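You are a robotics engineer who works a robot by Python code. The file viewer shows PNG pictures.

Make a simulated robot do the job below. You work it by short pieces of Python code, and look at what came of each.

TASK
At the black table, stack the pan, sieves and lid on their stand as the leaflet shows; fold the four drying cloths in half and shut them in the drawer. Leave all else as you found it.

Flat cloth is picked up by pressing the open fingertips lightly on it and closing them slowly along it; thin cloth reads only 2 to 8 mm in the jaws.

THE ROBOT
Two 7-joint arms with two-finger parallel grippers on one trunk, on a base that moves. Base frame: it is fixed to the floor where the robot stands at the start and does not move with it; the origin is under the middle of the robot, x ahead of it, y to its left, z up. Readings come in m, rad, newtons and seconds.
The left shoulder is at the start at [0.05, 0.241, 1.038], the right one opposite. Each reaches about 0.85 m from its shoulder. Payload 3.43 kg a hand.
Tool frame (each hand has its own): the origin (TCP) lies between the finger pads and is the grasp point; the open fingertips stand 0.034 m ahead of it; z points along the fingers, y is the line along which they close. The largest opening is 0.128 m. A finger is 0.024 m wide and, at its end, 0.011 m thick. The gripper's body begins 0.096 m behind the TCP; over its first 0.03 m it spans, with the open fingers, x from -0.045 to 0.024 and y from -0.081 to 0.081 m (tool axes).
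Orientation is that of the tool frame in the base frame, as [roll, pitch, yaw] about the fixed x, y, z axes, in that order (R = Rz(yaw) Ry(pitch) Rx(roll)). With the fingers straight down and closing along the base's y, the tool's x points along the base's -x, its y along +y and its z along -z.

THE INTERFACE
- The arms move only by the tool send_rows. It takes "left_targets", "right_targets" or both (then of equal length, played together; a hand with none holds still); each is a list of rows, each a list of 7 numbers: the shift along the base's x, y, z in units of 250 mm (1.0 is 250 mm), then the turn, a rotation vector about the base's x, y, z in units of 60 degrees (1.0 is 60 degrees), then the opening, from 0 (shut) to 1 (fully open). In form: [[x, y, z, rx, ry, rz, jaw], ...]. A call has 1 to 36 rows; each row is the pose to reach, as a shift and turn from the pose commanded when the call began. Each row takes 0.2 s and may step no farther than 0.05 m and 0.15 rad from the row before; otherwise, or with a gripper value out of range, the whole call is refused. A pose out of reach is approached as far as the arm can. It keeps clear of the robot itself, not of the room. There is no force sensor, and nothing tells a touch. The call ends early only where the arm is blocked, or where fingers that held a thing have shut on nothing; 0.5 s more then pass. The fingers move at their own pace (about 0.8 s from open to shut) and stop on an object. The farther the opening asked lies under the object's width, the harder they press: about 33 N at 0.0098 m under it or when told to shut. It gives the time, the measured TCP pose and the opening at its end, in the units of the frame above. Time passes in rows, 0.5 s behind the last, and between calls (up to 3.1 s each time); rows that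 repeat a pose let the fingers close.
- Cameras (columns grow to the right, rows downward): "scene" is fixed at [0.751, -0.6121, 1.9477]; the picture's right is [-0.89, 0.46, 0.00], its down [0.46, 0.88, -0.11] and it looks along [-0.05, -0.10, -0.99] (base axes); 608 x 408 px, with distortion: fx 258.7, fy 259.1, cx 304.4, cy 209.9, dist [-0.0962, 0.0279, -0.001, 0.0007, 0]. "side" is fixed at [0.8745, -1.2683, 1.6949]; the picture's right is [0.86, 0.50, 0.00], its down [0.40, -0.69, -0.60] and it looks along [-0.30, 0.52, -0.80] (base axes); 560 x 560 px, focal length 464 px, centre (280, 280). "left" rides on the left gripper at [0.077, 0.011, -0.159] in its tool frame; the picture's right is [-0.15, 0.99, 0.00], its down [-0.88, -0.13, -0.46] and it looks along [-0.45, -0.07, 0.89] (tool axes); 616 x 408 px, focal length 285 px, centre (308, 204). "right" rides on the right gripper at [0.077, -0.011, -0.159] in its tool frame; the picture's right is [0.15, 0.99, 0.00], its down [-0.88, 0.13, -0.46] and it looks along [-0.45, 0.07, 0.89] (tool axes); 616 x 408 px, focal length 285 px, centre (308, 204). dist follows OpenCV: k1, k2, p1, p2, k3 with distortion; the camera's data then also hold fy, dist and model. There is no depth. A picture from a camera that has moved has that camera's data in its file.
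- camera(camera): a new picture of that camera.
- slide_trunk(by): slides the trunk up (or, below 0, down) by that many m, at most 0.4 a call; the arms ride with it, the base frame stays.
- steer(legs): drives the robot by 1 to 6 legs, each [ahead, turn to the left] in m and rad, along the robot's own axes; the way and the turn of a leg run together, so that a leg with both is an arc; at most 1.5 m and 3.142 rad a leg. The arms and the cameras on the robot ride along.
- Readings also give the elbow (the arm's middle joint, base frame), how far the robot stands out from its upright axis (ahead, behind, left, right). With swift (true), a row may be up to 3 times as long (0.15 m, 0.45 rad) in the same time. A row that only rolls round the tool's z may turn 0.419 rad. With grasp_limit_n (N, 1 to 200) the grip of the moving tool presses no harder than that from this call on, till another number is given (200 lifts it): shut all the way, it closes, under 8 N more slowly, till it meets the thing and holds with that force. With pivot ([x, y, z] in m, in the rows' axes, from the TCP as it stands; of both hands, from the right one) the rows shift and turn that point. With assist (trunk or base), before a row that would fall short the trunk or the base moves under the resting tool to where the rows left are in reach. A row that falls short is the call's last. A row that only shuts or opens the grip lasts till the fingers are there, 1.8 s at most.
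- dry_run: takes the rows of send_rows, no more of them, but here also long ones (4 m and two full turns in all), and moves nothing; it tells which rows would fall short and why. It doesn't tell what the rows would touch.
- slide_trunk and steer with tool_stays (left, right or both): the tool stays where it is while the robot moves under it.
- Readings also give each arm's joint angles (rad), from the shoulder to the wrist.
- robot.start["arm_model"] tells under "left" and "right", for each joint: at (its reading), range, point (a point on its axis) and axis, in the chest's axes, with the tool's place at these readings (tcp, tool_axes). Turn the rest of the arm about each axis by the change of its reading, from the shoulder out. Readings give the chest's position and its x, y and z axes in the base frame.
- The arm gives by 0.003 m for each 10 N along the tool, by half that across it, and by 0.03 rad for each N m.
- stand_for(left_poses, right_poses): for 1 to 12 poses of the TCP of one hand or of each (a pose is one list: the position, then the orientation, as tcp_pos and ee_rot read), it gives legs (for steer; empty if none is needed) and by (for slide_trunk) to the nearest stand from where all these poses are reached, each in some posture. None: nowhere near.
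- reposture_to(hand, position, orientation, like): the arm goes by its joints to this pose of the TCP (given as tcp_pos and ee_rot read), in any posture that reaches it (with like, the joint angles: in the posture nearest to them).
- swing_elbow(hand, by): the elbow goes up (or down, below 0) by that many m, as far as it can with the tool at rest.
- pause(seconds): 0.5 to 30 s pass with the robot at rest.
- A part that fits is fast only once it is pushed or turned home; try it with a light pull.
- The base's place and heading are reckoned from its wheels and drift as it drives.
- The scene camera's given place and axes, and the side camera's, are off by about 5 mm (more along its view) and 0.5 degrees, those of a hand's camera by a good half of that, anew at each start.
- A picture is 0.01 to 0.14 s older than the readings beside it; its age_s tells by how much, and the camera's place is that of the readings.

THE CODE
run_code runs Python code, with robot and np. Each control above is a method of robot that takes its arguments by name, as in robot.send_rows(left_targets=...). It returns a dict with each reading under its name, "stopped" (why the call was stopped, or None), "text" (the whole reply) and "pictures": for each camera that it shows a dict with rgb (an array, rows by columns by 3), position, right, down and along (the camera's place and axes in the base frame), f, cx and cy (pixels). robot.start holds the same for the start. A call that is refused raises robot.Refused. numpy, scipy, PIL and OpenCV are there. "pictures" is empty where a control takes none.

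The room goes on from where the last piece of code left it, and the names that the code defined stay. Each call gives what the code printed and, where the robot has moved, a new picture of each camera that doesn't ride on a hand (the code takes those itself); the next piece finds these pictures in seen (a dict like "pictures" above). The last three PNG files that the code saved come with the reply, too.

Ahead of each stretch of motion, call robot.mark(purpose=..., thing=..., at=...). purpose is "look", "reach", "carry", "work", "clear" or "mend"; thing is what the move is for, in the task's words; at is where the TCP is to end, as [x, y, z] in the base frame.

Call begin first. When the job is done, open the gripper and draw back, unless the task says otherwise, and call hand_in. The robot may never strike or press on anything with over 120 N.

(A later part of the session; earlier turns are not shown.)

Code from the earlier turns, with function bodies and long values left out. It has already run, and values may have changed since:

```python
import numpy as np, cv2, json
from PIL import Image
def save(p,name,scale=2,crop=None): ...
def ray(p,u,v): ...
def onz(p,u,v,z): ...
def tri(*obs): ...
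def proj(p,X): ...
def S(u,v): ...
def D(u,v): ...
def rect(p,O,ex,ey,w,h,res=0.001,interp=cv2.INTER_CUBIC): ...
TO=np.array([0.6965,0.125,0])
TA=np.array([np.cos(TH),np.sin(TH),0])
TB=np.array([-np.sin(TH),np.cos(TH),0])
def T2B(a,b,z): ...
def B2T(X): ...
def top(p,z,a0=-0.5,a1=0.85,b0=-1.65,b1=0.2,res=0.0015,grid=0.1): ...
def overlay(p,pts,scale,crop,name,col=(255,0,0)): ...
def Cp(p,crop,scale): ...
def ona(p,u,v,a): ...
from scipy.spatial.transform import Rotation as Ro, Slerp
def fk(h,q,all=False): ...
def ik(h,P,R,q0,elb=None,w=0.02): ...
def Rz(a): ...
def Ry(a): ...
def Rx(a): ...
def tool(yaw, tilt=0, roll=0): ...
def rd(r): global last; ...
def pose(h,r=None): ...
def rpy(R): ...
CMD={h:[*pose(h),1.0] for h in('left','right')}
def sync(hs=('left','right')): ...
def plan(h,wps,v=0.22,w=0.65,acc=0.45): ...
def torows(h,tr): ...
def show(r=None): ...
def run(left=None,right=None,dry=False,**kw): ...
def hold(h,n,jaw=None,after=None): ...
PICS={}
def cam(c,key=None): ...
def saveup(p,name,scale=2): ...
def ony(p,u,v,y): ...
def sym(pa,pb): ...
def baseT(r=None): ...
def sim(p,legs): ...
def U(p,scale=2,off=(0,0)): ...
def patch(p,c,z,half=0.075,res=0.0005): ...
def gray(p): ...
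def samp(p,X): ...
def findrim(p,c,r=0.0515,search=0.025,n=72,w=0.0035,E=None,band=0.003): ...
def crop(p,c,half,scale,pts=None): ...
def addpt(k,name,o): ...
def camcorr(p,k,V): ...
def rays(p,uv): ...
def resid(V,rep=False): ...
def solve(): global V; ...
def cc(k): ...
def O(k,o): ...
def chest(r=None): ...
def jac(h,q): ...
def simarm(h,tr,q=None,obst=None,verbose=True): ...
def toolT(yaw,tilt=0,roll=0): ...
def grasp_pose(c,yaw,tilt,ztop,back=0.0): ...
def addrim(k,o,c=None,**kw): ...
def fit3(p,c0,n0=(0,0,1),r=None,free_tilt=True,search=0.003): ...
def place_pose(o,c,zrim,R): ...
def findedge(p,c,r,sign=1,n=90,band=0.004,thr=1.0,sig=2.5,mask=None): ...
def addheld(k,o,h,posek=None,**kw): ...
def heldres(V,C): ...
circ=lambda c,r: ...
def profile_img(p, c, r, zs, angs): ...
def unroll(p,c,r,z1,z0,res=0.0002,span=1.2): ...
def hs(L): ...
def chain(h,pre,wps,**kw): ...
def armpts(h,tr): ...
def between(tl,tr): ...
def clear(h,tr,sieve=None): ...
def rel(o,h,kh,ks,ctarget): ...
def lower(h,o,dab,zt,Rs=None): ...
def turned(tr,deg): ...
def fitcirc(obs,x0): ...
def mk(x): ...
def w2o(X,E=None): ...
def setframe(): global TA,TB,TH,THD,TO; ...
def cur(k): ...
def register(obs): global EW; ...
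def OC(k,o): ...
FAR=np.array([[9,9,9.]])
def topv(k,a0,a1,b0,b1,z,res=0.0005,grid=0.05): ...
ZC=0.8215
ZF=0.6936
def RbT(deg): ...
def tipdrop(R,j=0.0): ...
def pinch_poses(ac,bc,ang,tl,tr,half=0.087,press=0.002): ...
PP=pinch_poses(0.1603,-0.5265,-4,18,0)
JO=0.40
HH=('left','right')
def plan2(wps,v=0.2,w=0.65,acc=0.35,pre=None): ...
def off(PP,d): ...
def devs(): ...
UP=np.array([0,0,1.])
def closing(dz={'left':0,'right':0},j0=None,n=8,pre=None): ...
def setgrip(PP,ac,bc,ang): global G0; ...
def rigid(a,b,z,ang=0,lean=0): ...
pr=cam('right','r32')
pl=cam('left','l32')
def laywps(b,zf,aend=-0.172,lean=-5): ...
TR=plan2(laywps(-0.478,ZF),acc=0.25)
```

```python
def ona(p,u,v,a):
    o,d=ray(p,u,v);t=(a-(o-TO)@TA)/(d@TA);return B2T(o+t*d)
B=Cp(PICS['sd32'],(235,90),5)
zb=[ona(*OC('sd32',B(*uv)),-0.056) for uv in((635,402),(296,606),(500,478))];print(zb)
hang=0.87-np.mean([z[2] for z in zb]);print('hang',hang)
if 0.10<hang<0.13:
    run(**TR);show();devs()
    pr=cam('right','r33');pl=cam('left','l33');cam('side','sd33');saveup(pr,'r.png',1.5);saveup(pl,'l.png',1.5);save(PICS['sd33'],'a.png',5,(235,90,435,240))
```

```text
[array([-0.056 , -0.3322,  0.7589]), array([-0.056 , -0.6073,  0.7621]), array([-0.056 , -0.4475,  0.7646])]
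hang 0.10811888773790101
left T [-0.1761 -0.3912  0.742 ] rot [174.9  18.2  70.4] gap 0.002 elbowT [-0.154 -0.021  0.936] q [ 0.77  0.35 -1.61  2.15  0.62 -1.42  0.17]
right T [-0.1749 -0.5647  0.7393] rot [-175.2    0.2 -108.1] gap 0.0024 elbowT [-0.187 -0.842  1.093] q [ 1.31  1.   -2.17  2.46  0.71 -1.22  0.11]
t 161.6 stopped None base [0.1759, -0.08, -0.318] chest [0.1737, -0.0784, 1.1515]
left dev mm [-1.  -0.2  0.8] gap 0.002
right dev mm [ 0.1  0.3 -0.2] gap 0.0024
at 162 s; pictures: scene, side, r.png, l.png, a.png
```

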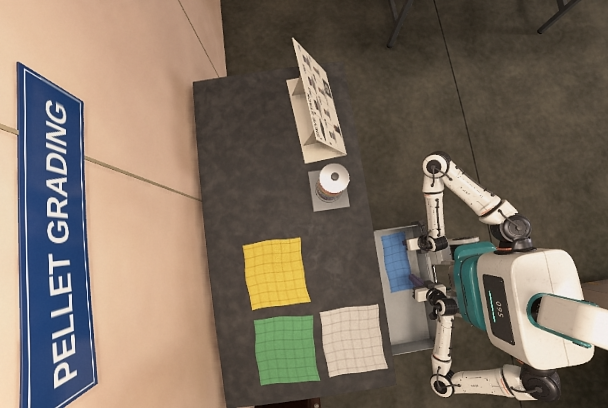

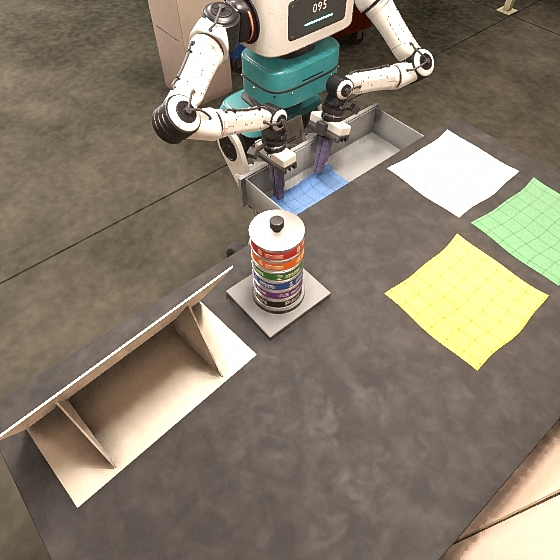

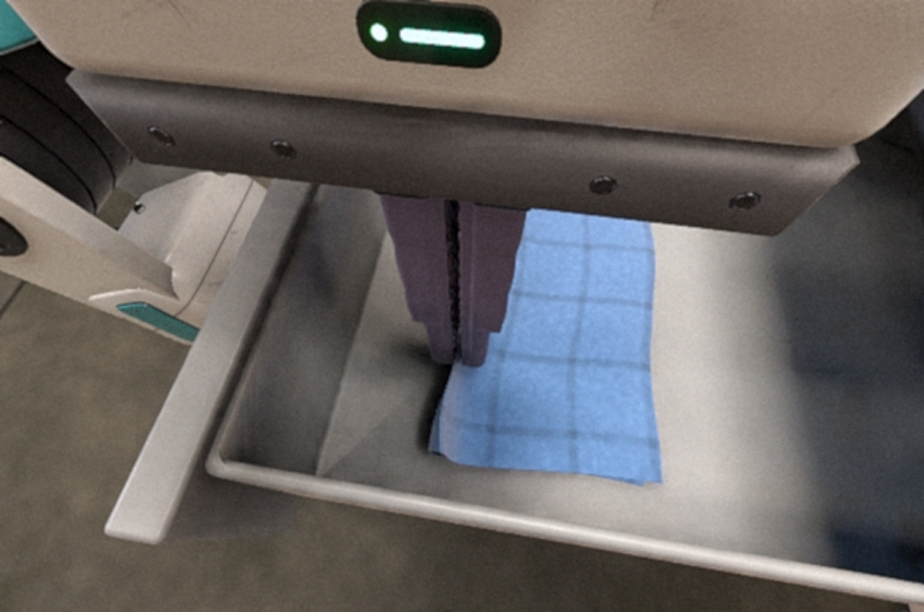

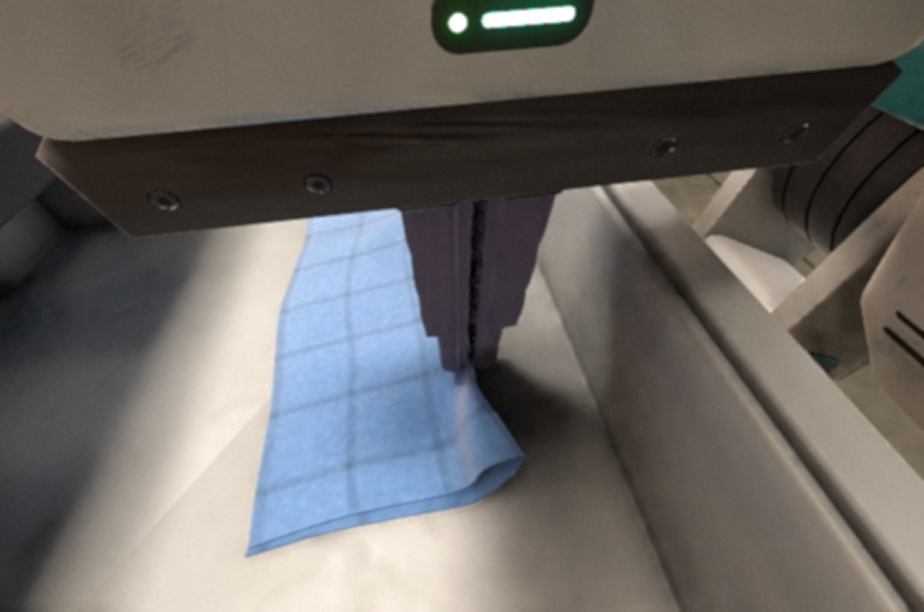

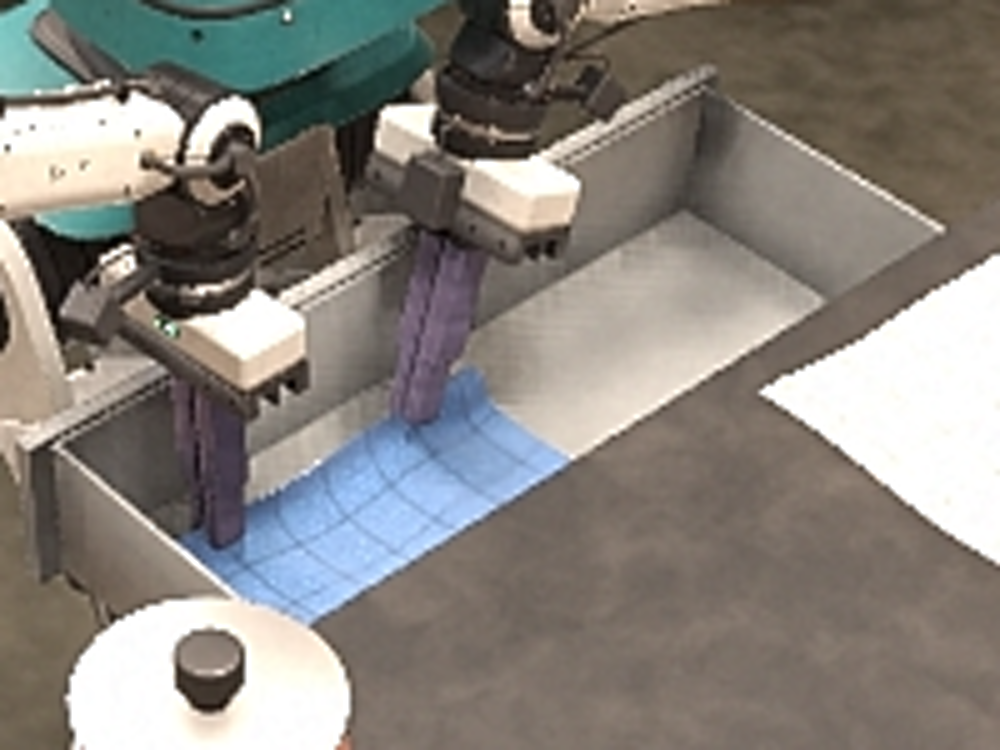

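```python
def outline(k,a0,a1,b0,b1,z,test,res=0.0005):
    im=rect(cur(k),T2B(a1,b1,z),-TB,-TA,b1-b0,a1-a0,res,cv2.INTER_LINEAR).astype(float)
    m=test(im).astype(np.uint8);m=cv2.morphologyEx(m,cv2.MORPH_CLOSE,np.ones((7,7),np.uint8))
    n,lab,st,_=cv2.connectedComponentsWithStats(m);m=lab==1+np.argmax(st[1:,4]);ys,xs=np.nonzero(m)
    A_=a1-ys*res;B_=b1-xs*res;return A_,B_
def midline(A_,B_,half=0.087):
    ac=A_.mean();sel=np.abs(A_-ac)<0.01;bc=(B_[sel].max()+B_[sel].min())/2;o=[]
    for sg in(1,-1):
        s_=np.abs(B_-(bc+sg*half))<0.02;cols=np.unique(B_[s_]);lo=np.mean([A_[B_==c].min() for c in cols]);hi=np.mean([A_[B_==c].max() for c in cols]);o.append((lo+hi)/2);print('  b %.3f near %.4f far %.4f mid %.4f'%(bc+sg*half,lo,hi,o[-1]))
    ang=-np.degrees(np.arctan2(o[0]-o[1],2*half))
    cn={n:np.round([A_[i],B_[i]],3) for n,i in(('nl',np.argmax(-A_+B_)),('nr',np.argmax(-A_-B_)),('fl',np.argmax(A_+B_)),('fr',np.argmax(A_-B_)))}
    print('  mid %.4f bc %.4f ang %.1f width %.3f'%(np.mean(o),bc,ang,B_[sel].max()-B_[sel].min()),cn);return np.mean(o),bc,ang
TEST={'w':lambda im:im.min(2)>130,'b':lambda im:(im[...,2]-im[...,0])>30,'y':lambda im:(im[...,0]-im[...,2])>75,'g':lambda im:(im[...,1]-im[...,0])>22}
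print('blue check');midline(*outline('sc28',0.005,0.305,-0.70,-0.35,ZC,TEST['b']))
print('white');wm=midline(*outline('sc28',0.008,0.305,-0.36,-0.02,ZC,TEST['w']))
midline(*outline('sd28',0.008,0.305,-0.36,-0.02,ZC,lambda im:im.min(2)>185))
```

```text
blue check
  b -0.441 near 0.0449 far 0.2893 mid 0.1671
  b -0.615 near 0.0321 far 0.2791 mid 0.1556
  mid 0.1614 bc -0.5277 ang -3.8 width 0.285 {'nl': array([ 0.042, -0.38 ]), 'nr': array([ 0.028, -0.652]), 'fl': array([ 0.287, -0.394]), 'fr': array([ 0.274, -0.668])}
white
  b -0.111 near 0.0395 far 0.2849 mid 0.1622
  b -0.285 near 0.0364 far 0.2839 mid 0.1601
  mid 0.1612 bc -0.1983 ang -0.7 width 0.285 {'nl': array([ 0.031, -0.056]), 'nr': array([ 0.034, -0.332]), 'fl': array([ 0.282, -0.058]), 'fr': array([ 0.285, -0.334])}
  b -0.111 near 0.0367 far 0.2843 mid 0.1605
  b -0.285 near 0.0342 far 0.2831 mid 0.1586
  mid 0.1596 bc -0.1978 ang -0.6 width 0.286 {'nl': array([ 0.026, -0.051]), 'nr': array([ 0.031, -0.332]), 'fl': array([ 0.282, -0.056]), 'fr': array([ 0.284, -0.334])}
at 162 s; pictures: none, as the robot has not moved
```

```python
def release_wps():
    c={h:(CMD[h][0],CMD[h][1]) for h in HH}
    pre={h:[(c[h][0]+0.0005*i*UP,c[h][1],j) for i,j in((1,0.12),(2,0.24),(3,0.3),(4,0.3))] for h in HH}
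    return pre,[(off(c,0.03*UP),0.3,0.08),({h:(c[h][0]+0.12*UP+0.04*TA,RbT(5)@c[h][1]) for h in HH},0.33,0.2)]
pre,w=release_wps()
PP=pinch_poses(0.160,-0.198,-0.6,0,15);PP['right']=(PP['right'][0]-0.0005*UP,PP['right'][1])
mid={h:((w[-1][0][h][0]+PP[h][0])/2*[1,1,0]+0.935*UP-0.04*TA,Ro.from_matrix([w[-1][0][h][1],PP[h][1]]).mean().as_matrix()) for h in HH}
TR=plan2(w+[(mid,JO,0.22),(off(PP,0.04*UP-0.01*TA),JO,0.2),(off(PP,0.01*UP),JO,0.08),(PP,JO,0.025)],pre=pre)
for h in HH: simarm(h,TR[h],obst=FAR)
between(TR['left'],TR['right'])
def edgegap(TR):
    g=9
    for h in HH:
        for P_,R_,j in TR[h][:-5]:
            for y in(-1,1):
                for zz,d in((0.034,0.011),(0.0,0.018),(-0.096,0.04)):
                    t=B2T(P_+R_@[0,y*(j*.064+d),zz]);g=min(g,np.hypot(max(0,0.002-t[0]),max(0,t[2]-0.822)))
    print('finger gap to table %.3f'%g)
edgegap(TR);run(**TR,dry=True)
```

```text
left 25 rows; arm clr 14.454 hand clr 14.475 err 0.0000 q [ 1.23  0.55 -1.16  1.21  1.22 -1.67 -1.  ] elbowT [-0.099  0.039  1.067] lim margin 0.34
right 25 rows; arm clr 14.659 hand clr 14.663 err 0.0000 q [ 1.49 -0.05 -1.68  0.8   1.76 -1.24 -0.75] elbowT [-0.052 -0.555  1.123] lim margin 0.35
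arm-arm min 0.102 at row 22 of 25
finger gap to table 0.043
25 rows; right hand would fall short: row 7, 8, 9 (row 7: joint 4 at its end (1 is at the shoulder); short by 0.019 m and 0.0 rad; another posture of the arm reaches the last pose; with assist the robot looks for a place from which the rows are in reach)
at 162 s; pictures: scene, side
```

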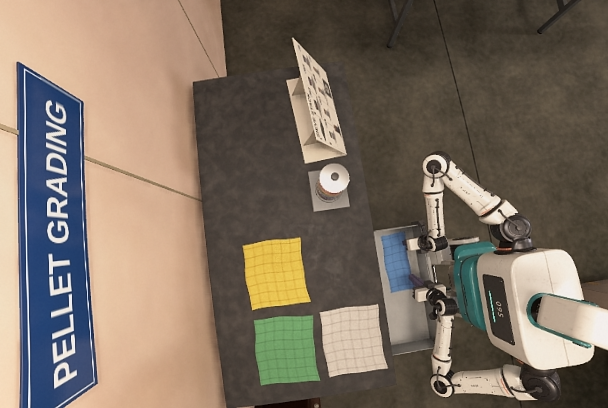

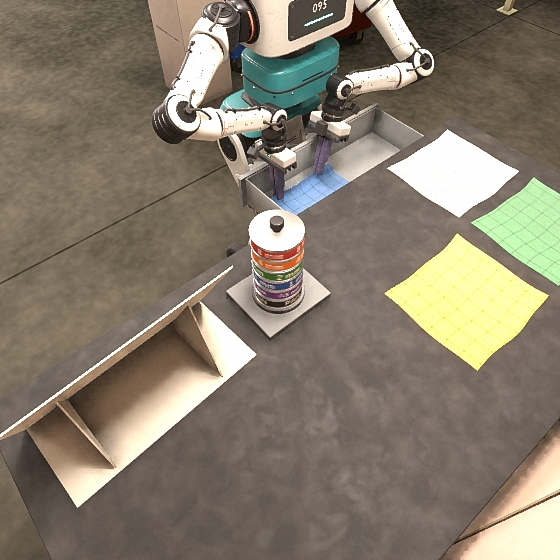

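```python
def about_tip(P,R,lean,d):
    tip=P+R@[0,0,0.034];M=RbT(lean);return (tip+d+M@(P-tip),M@R)
def release_wps(jo=0.3):
    c={h:(CMD[h][0],CMD[h][1]) for h in HH}
    pre={h:[(c[h][0]+0.0005*i*UP,c[h][1],j) for i,j in((1,0.4*jo),(2,0.8*jo),(3,jo),(4,jo))] for h in HH}
    return pre,[({h:about_tip(*c[h],6,0.028*UP) for h in HH},jo,0.08),({h:about_tip(*c[h],8,0.115*UP+0.065*TA) for h in HH},0.33,0.2)]
def to_pinch(PP,pre,w):
    mid={h:((w[-1][0][h][0]+PP[h][0])/2*[1,1,0]+0.935*UP-0.035*TA,Ro.from_matrix([w[-1][0][h][1],PP[h][1]]).mean().as_matrix()) for h in HH}
    return plan2(w+[(mid,JO,0.22),(off(PP,0.04*UP-0.01*TA),JO,0.2),(off(PP,0.01*UP),JO,0.08),(PP,JO,0.025)],pre=pre)
def okrun(TR):
    n=len(TR['left']);idx=np.unique(np.linspace(0,n-1,min(n,36)).round().astype(int))
    t=robot.dry_run(**{h+'_targets':torows(h,[TR[h][i] for i in idx]) for h in TR})['text'];print(n,'rows;',t)
    return 'every row is in reach' in t
pre,w=release_wps();TR=to_pinch(PP,pre,w);edgegap(TR);between(TR['left'],TR['right'])
if okrun(TR):
    robot.mark(purpose='reach',thing='white drying cloth',at=PP['left'][0].tolist())
    run(**TR);show();devs()
    pr=cam('right','r34');pl=cam('left','l34');cam('side','sd34');cam('scene','sc34');saveup(pr,'r.png',1.5);saveup(pl,'l.png',1.5)
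    Image.fromarray(hs([topv(k,-0.26,0.02,-0.68,-0.28,ZF+.003,0.0006) for k in('sc34','sd34')])).save('a.png')
```

```text
finger gap to table 0.044
arm-arm min 0.102 at row 22 of 25
25 rows; every row is in reach
left T [ 0.16   -0.1114  0.8552] rot [180.   -0.1  71.5] gap 0.0513 elbowT [-0.098  0.042  1.077] q [ 1.26  0.56 -1.23  1.22  1.27 -1.64 -0.98]
right T [ 0.1594 -0.2829  0.856 ] rot [-179.8   14.9 -108.7] gap 0.0496 elbowT [-0.053 -0.554  1.123] q [ 1.48 -0.05 -1.67  0.79  1.75 -1.24 -0.75]
t 167.4 stopped None base [0.1759, -0.08, -0.318] chest [0.1733, -0.0784, 1.1527]
left dev mm [-0.9 -0.4  1.7] gap 0.0513
right dev mm [0.3 0.2 1.3] gap 0.0496
at 167 s; pictures: scene, side, r.png, l.png, a.png
```

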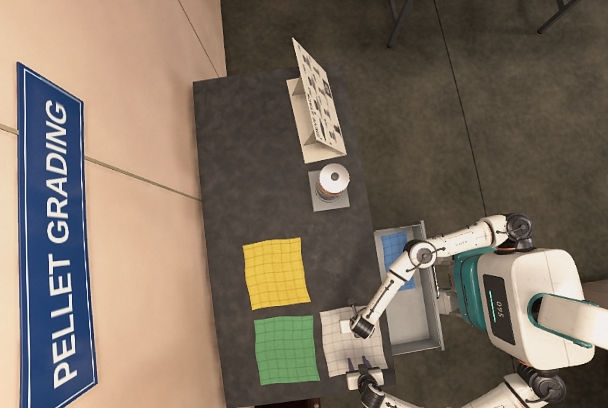

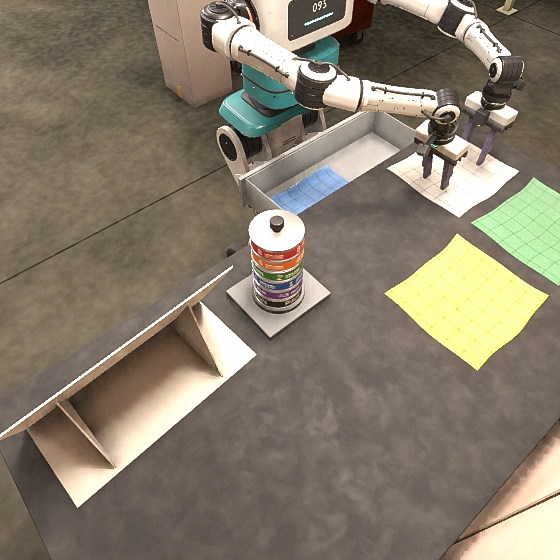

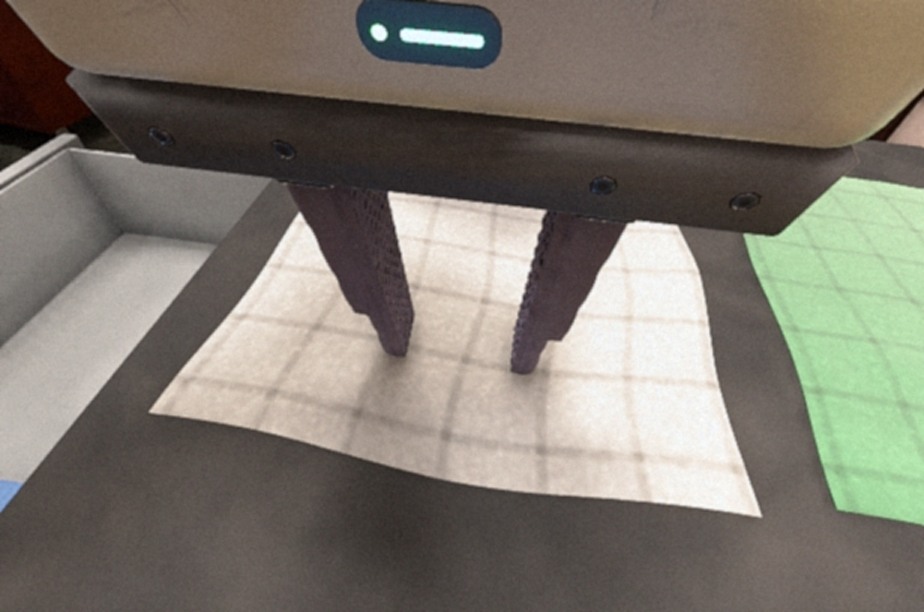

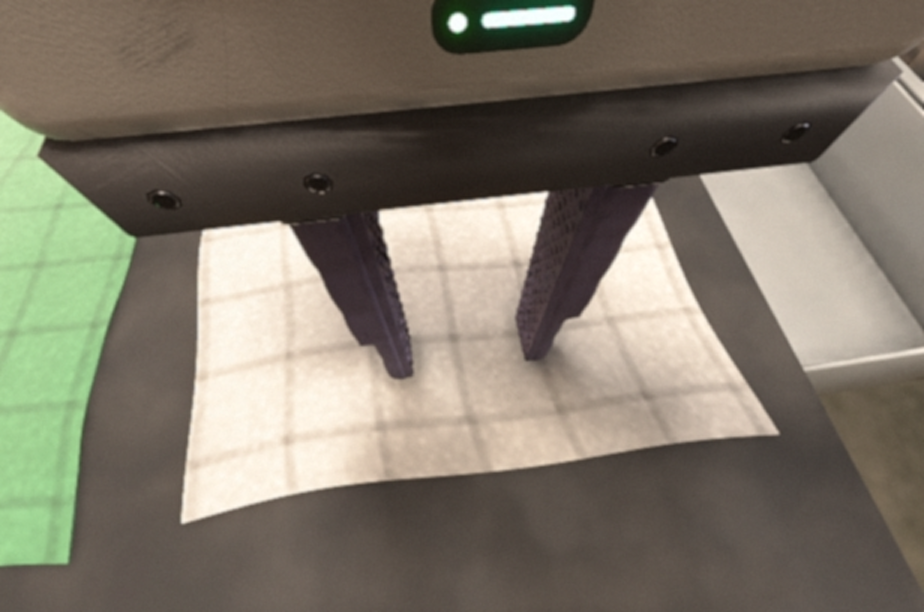

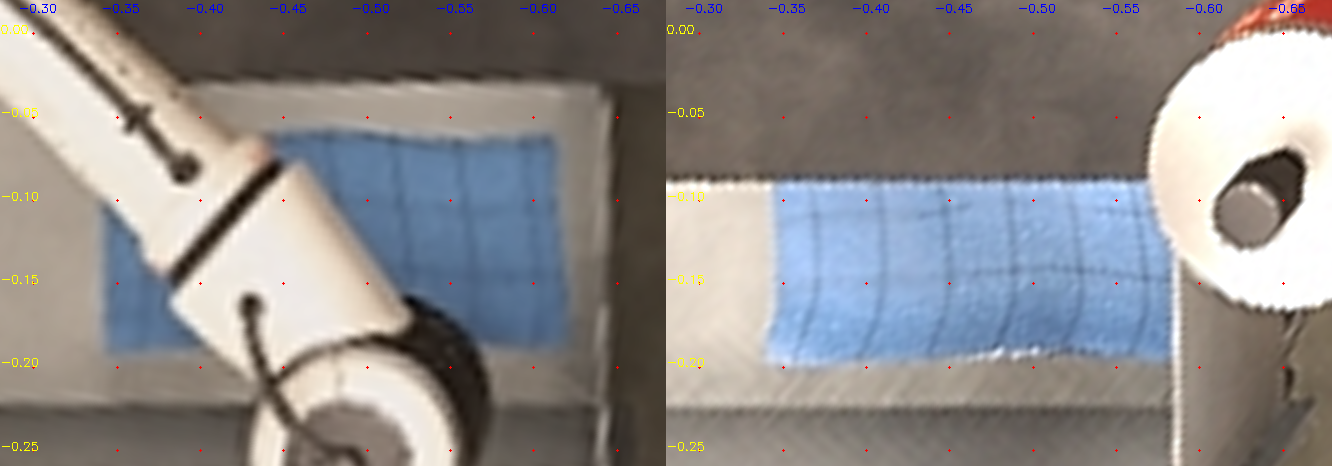

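```python
def closing(dz={'left':0,'right':0},n=8,pre=None):
    out={}
    for h,sg in(('left',1),('right',-1)):
        P,R,j=pre[h][-1] if pre else CMD[h];js=list(np.linspace(j,0.08,n+1)[1:])+[0.0,0.0]
        out[h]=(list(pre[h]) if pre else [])+[(P-dz[h]*UP*min(1,(i+1)/2)+sg*TB*0.0002*(i+1),R,float(x)) for i,x in enumerate(js)]
    return out
robot.mark(purpose='work',thing='white drying cloth',at=PP['right'][0].tolist())
run(**closing({'left':0.0002,'right':0.0005}));show();devs()
pr=cam('right','r35');pl=cam('left','l35');saveup(pr,'r.png',1.5);saveup(pl,'l.png',1.5)
```

```text
left T [ 0.1592 -0.1101  0.8552] rot [179.8   0.3  71.3] gap 0.0026 elbowT [-0.099  0.044  1.076] q [ 1.26  0.57 -1.23  1.22  1.27 -1.63 -0.98]
right T [ 0.159  -0.2842  0.8558] rot [-180.    15.  -108.7] gap 0.0026 elbowT [-0.052 -0.556  1.122] q [ 1.48 -0.05 -1.67  0.8   1.75 -1.25 -0.75]
t 185.6 stopped None base [0.1759, -0.08, -0.318] chest [0.1731, -0.0785, 1.1526]
left dev mm [-1.7 -1.1  1.9] gap 0.0026
right dev mm [-0.1  0.9  1.6] gap 0.0026
at 186 s; pictures: scene, side, r.png, l.png
```

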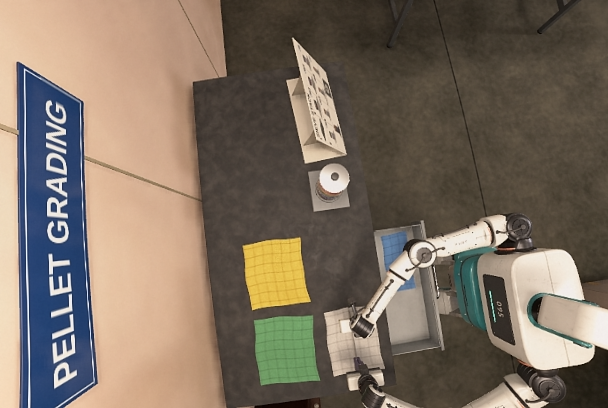

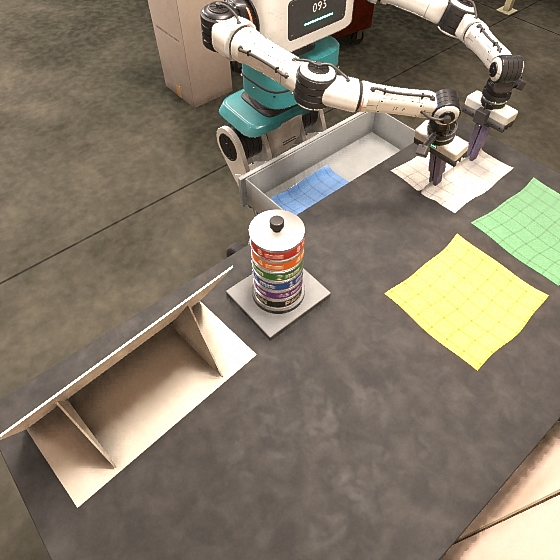

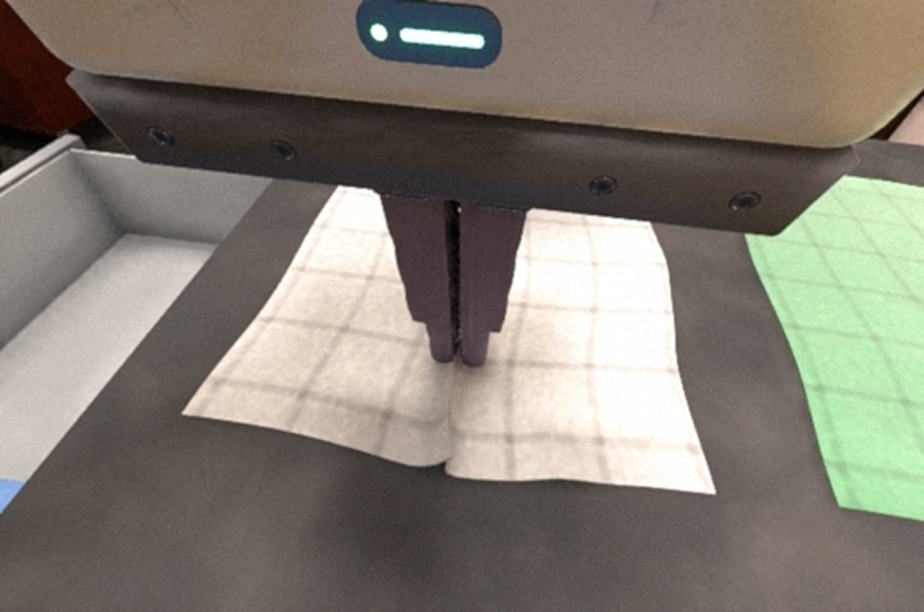

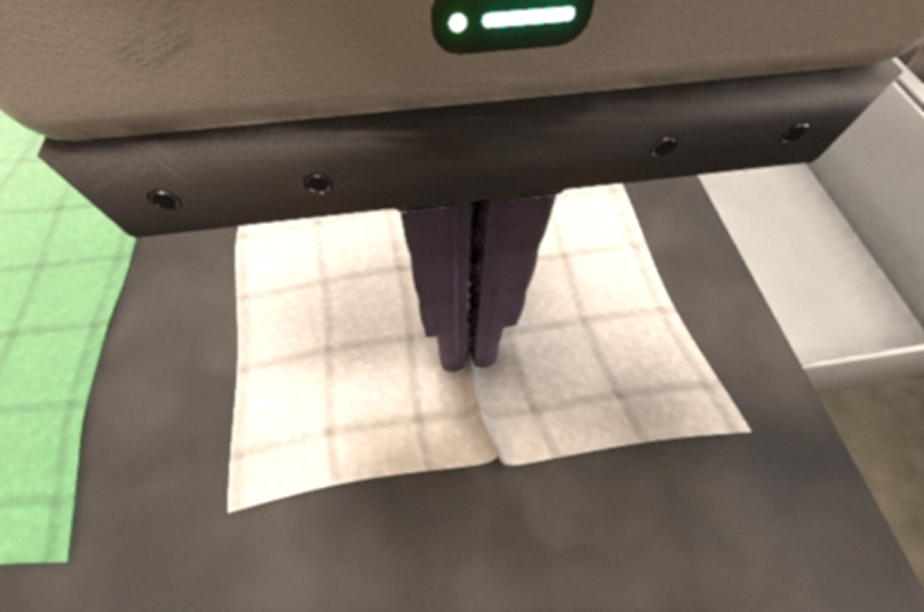

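```python
setgrip({h:(CMD[h][0],CMD[h][1]) for h in HH},0.160,-0.198,-0.6)
def carry_lay(ac,bc,ang,b,zf,**kw):
    return plan2([(rigid(ac-0.002,bc,0.88,ang),0,0.09),(rigid(ac-0.02,bc+0.12*(b-bc),0.952,ang*.7),0,0.13),(rigid(0.02,bc+0.8*(b-bc),0.965,0),0,0.15),(rigid(-0.04,b,0.935,0),0,0.12),(rigid(-0.04,b,0.87,0),0,0.1)]+laywps(b,zf,**kw),acc=0.25)
TR=carry_lay(0.160,-0.198,-0.6,-0.25,ZF+0.001)
between(TR['left'],TR['right'])
if okrun(TR):
    robot.mark(purpose='carry',thing='white drying cloth',at=TR['right'][-1][0].tolist())
    run(**TR);show();devs()
    pr=cam('right','r36');pl=cam('left','l36');cam('side','sd36');saveup(pr,'r.png',1.5);saveup(pl,'l.png',1.5);save(PICS['sd36'],'a.png',5,(235,90,435,240))
```

```text
arm-arm min 0.106 at row 8 of 38
38 rows; every row is in reach
left T [-0.1753 -0.1624  0.7418] rot [174.9   0.1  72. ] gap 0.0024 elbowT [-0.208  0.134  1.029] q [ 0.91  0.96 -1.74  2.45  0.69 -1.44  0.02]
right T [-0.1734 -0.3364  0.7418] rot [-174.7   15.2 -106.9] gap 0.0024 elbowT [-0.071 -0.658  1.059] q [ 1.29  0.27 -2.07  2.2   0.77 -1.12  0.57]
t 194.1 stopped None base [0.1759, -0.08, -0.318] chest [0.1737, -0.0784, 1.1516]
left dev mm [-0.4 -1.4  1.5] gap 0.0024
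right dev mm [1.6 0.7 0.6] gap 0.0024
at 194 s; pictures: scene, side, r.png, l.png, a.png
```

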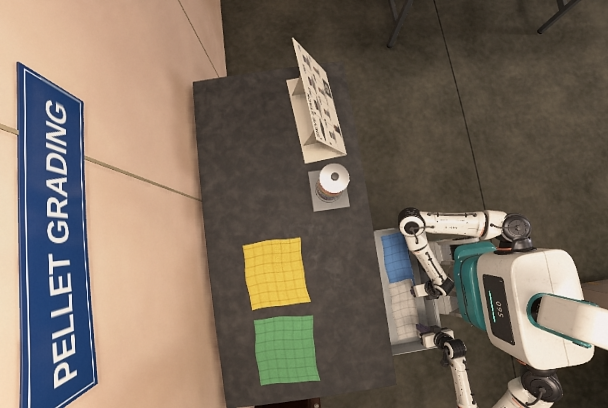

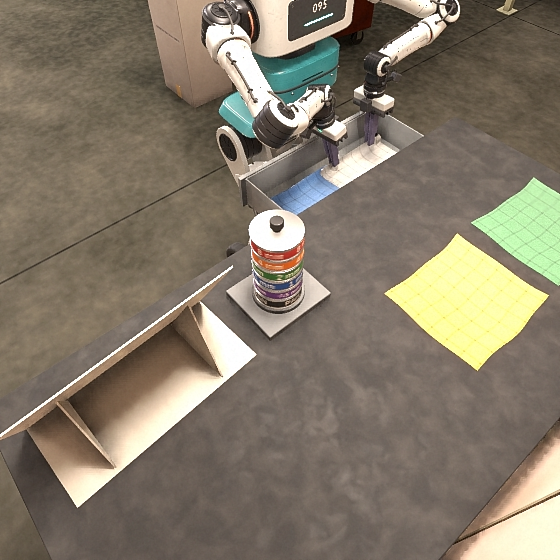

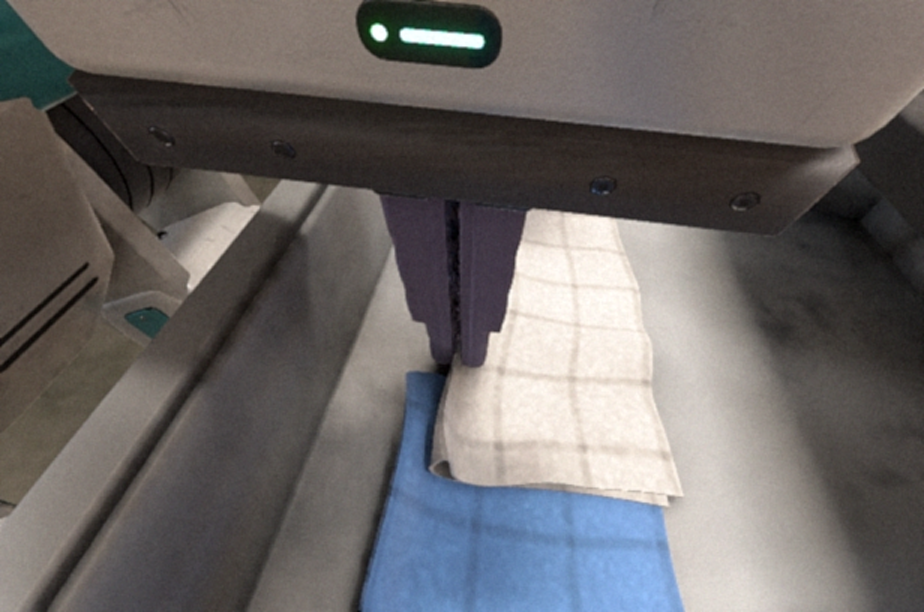

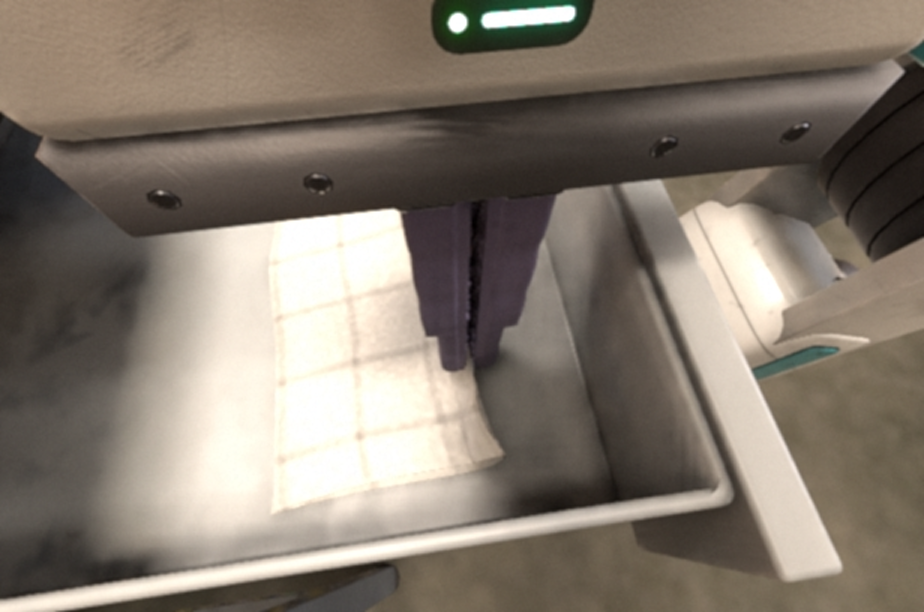

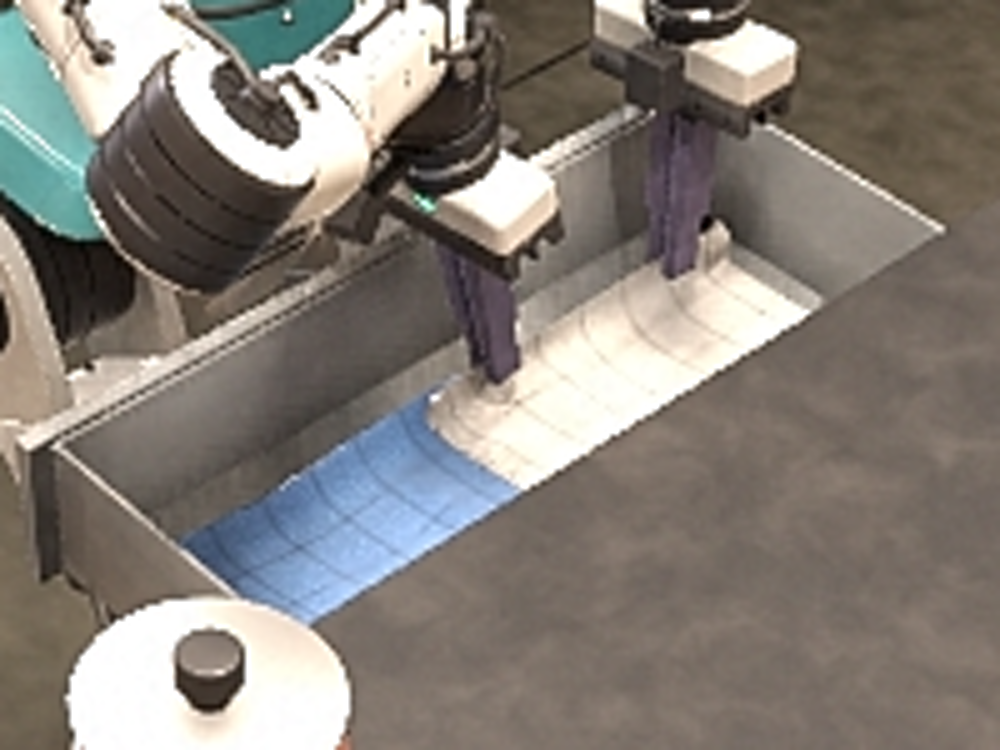

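```python
cam('scene','sc36')
print('green');gm=midline(*outline('sc36',0.29,0.61,-0.36,-0.02,ZC,TEST['g']))
print('yellow');ym=midline(*outline('sc36',0.29,0.61,-0.70,-0.355,ZC,TEST['y']))
Rd=toolT(0,36);tipd=Rd@[0.011,0,0.034]
DP={'left':(T2B(0.358,gm[1],ZC-0.003)-tipd,Rd),'right':(T2B(0.358,ym[1],ZC-0.003)-tipd,Rd)}
pre,w=release_wps()
mid={'left':(T2B(0.08,-0.17,0.93),toolT(-45,18)),'right':(T2B(0.08,-0.44,0.93),toolT(45,22))}
TR=plan2(w+[(mid,0.7,0.22),(off(DP,0.045*UP-0.025*TA),1.0,0.22),(off(DP,0.012*UP),1.0,0.08),(DP,1.0,0.025)],pre=pre)
edgegap(TR);between(TR['left'],TR['right'])
full=plan2([(off(DP,-0.30*TA),1.0,0.08)],pre=TR)
for h in HH: simarm(h,full[h],obst=circ(T2B(0.17,-0.84,1.04),0.055))
okrun(full)
```

```text
green
  b -0.110 near 0.3332 far 0.5776 mid 0.4554
  b -0.284 near 0.3231 far 0.5704 mid 0.4467
  mid 0.4511 bc -0.1973 ang -2.9 width 0.285 {'nl': array([ 0.329, -0.05 ]), 'nr': array([ 0.321, -0.324]), 'fl': array([ 0.576, -0.063]), 'fr': array([ 0.568, -0.333])}
yellow
  b -0.441 near 0.3263 far 0.5761 mid 0.4512
  b -0.615 near 0.3274 far 0.5776 mid 0.4525
  mid 0.4518 bc -0.5275 ang 0.4 width 0.287 {'nl': array([ 0.32 , -0.386]), 'nr': array([ 0.326, -0.662]), 'fl': array([ 0.572, -0.384]), 'fr': array([ 0.578, -0.658])}
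finger gap to table 0.038
arm-arm min 0.105 at row 8 of 30
left 50 rows; arm clr 0.536 hand clr 0.485 err 0.0000 q [ 1.07  0.78 -1.44  2.24  0.53 -1.51  1.43] elbowT [-0.154  0.097  1.042] lim margin 0.27
right 50 rows; arm clr 0.155 hand clr 0.162 err 0.0000 q [ 1.52  0.85 -1.94  2.26  0.62 -1.28  1.66] elbowT [-0.141 -0.81   1.134] lim margin 0.25
50 rows; every row is in reach
at 194 s; pictures: scene, side
```

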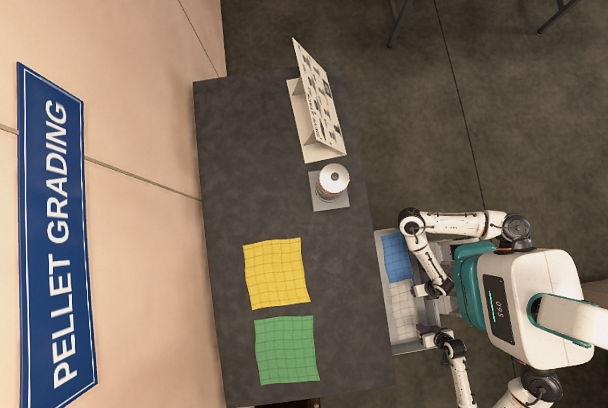

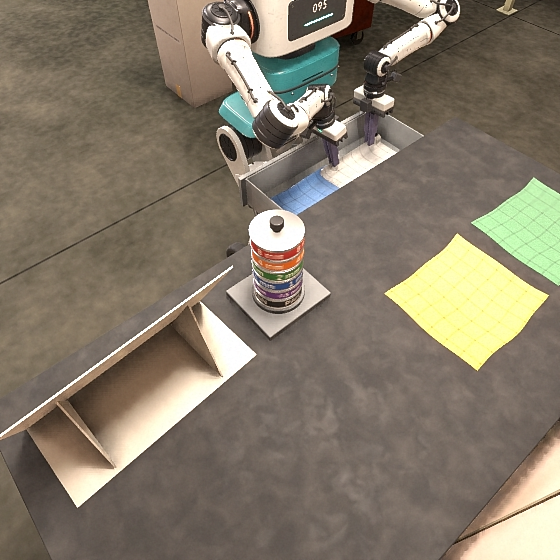

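```python
robot.mark(purpose='reach',thing='green and yellow drying cloths',at=DP['left'][0].tolist())
run(**TR);show();devs()
pr=cam('right','r37');pl=cam('left','l37');cam('side','sd37');cam('scene','sc37');saveup(pr,'r.png',1.5);saveup(pl,'l.png',1.5)
Image.fromarray(np.vstack([topv(k,-0.26,0.02,-0.68,-0.05,ZF+.003,0.0006) for k in('sc37','sd37')])).save('a.png')
```

```text
left T [ 0.346  -0.1975  0.8558] rot [179.9  36.2 162. ] gap 0.1265 elbowT [-0.062 -0.067  1.072] q [ 1.3   0.2  -1.31  0.74  0.88 -0.97  0.65]
right T [ 0.3469 -0.5278  0.8543] rot [-179.9   36.   162. ] gap 0.1265 elbowT [-0.058 -0.651  1.11 ] q [ 1.45  0.26 -1.74  0.76  1.24 -0.82  0.7 ]
t 201.2 stopped None base [0.1759, -0.08, -0.318] chest [0.1731, -0.0783, 1.15]
left dev mm [-0.9 -0.3  3.3] gap 0.1265
right dev mm [-0.  -0.3  1.8] gap 0.1265
at 201 s; pictures: scene, side, r.png, l.png, a.png
```

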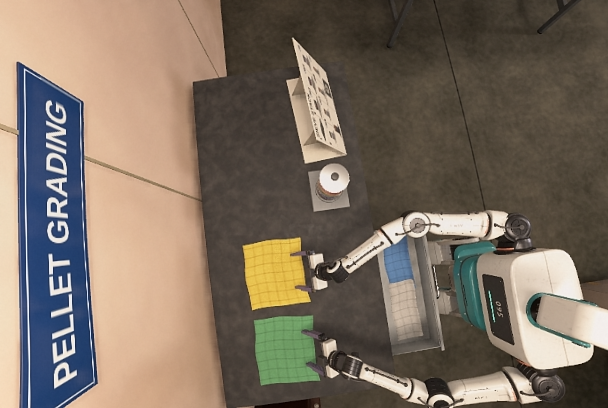

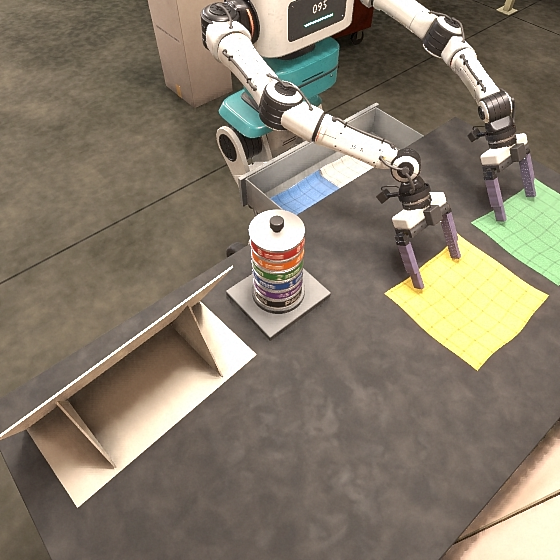

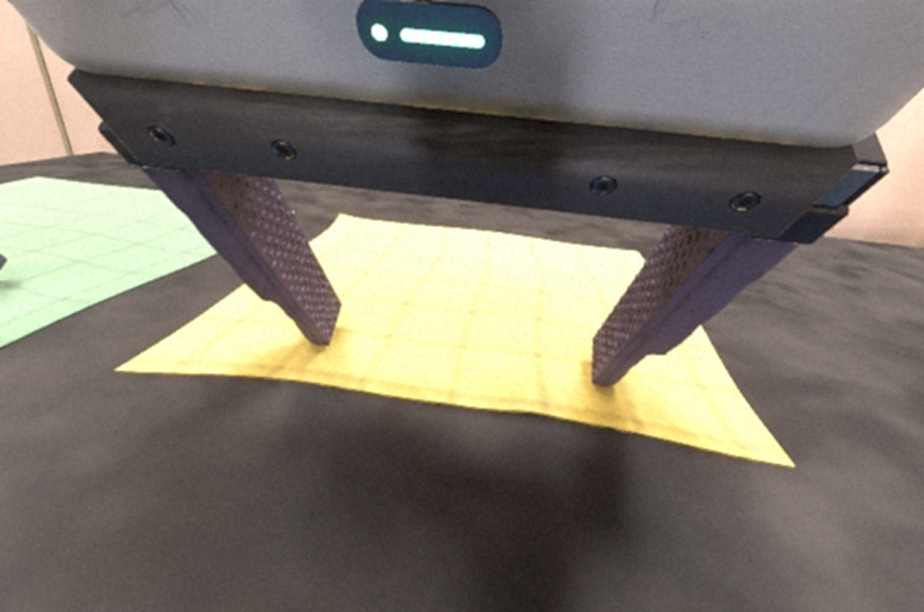

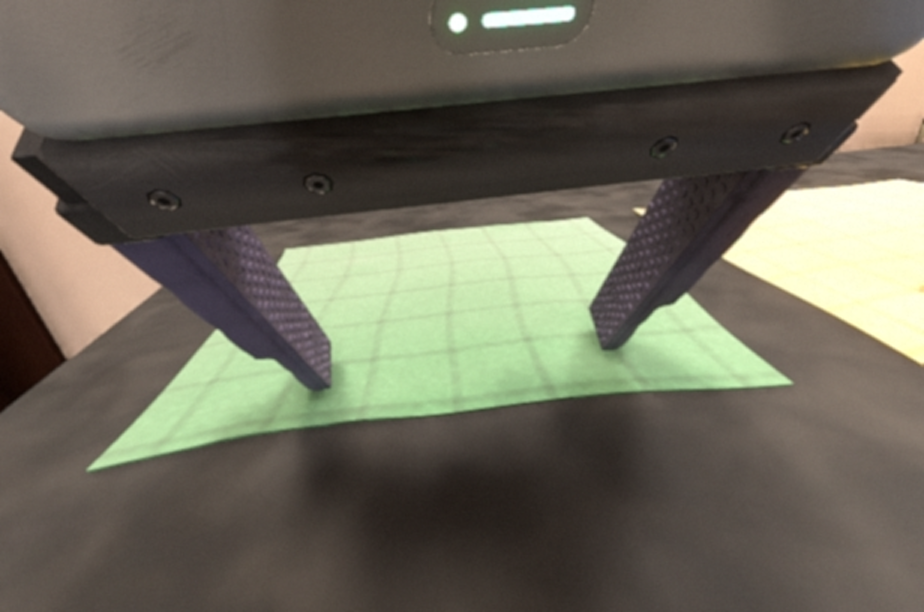

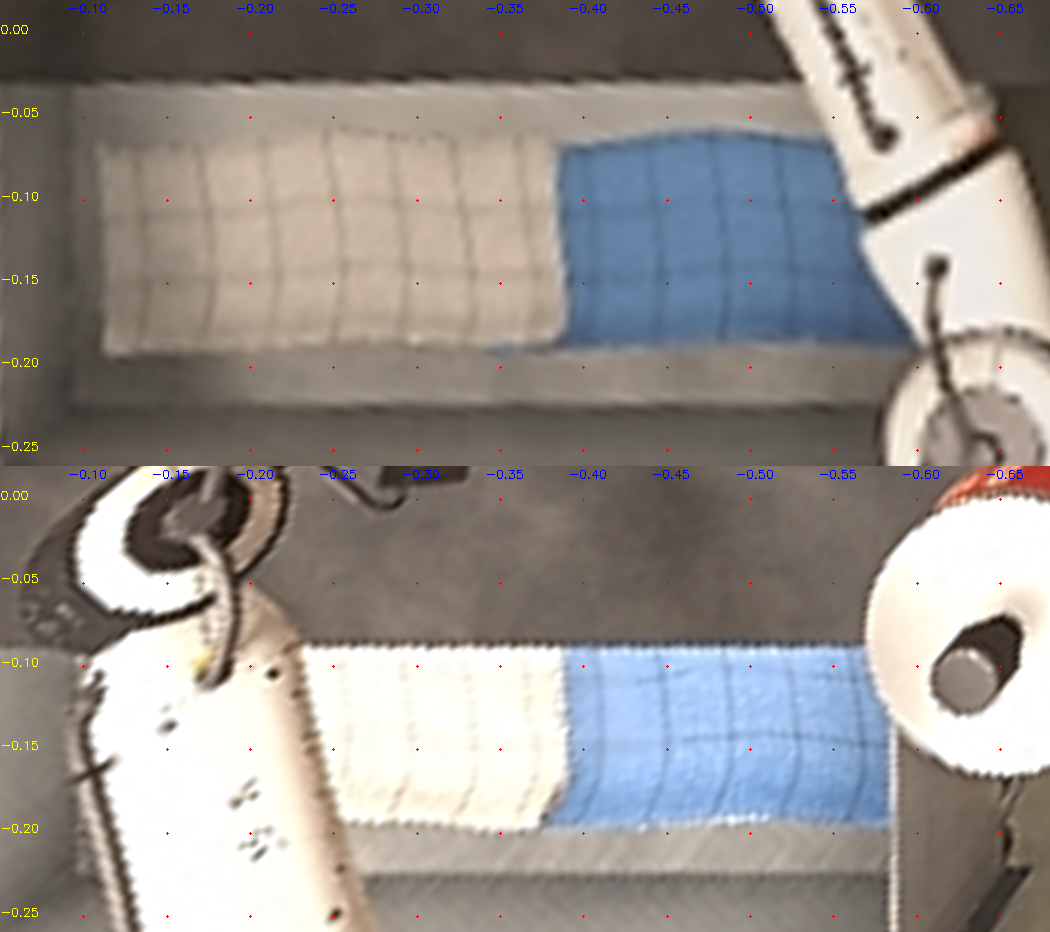

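```python
DP2={'left':(DP['left'][0],Rd),'right':(DP['right'][0]-0.001*UP,Rd)}
TR=plan2([(off(DP2,-0.012*TA),1.0,0.04),(off(DP2,-0.298*TA),1.0,0.08)],acc=0.15)
robot.mark(purpose='work',thing='green and yellow drying cloths',at=TR['left'][-1][0].tolist())
run(**TR);show();devs()
pr=cam('right','r38');pl=cam('left','l38');cam('side','sd38');cam('scene','sc38');saveup(pr,'r.png',1.5);saveup(pl,'l.png',1.5)
Image.fromarray(np.vstack([topv(k,-0.02,0.36,-0.72,0.0,ZC,0.0007) for k in('sc38','sd38')])).save('a.png')
```

```text
left T [ 0.0499 -0.198   0.8557] rot [-180.    36.8  162. ] gap 0.1265 elbowT [-0.152  0.097  1.043] q [ 1.08  0.78 -1.45  2.24  0.52 -1.51  1.44]
right T [ 0.0523 -0.5271  0.855 ] rot [-179.9   37.   162.1] gap 0.1265 elbowT [-0.142 -0.81   1.13 ] q [ 1.51  0.85 -1.92  2.26  0.61 -1.28  1.65]
t 206.0 stopped None base [0.1759, -0.0801, -0.318] chest [0.1735, -0.0784, 1.1513]
left dev mm [ 1.  -0.7  3.2] gap 0.1265
right dev mm [3.4 0.4 3.5] gap 0.1265
at 206 s; pictures: scene, side, r.png, l.png, a.png
```

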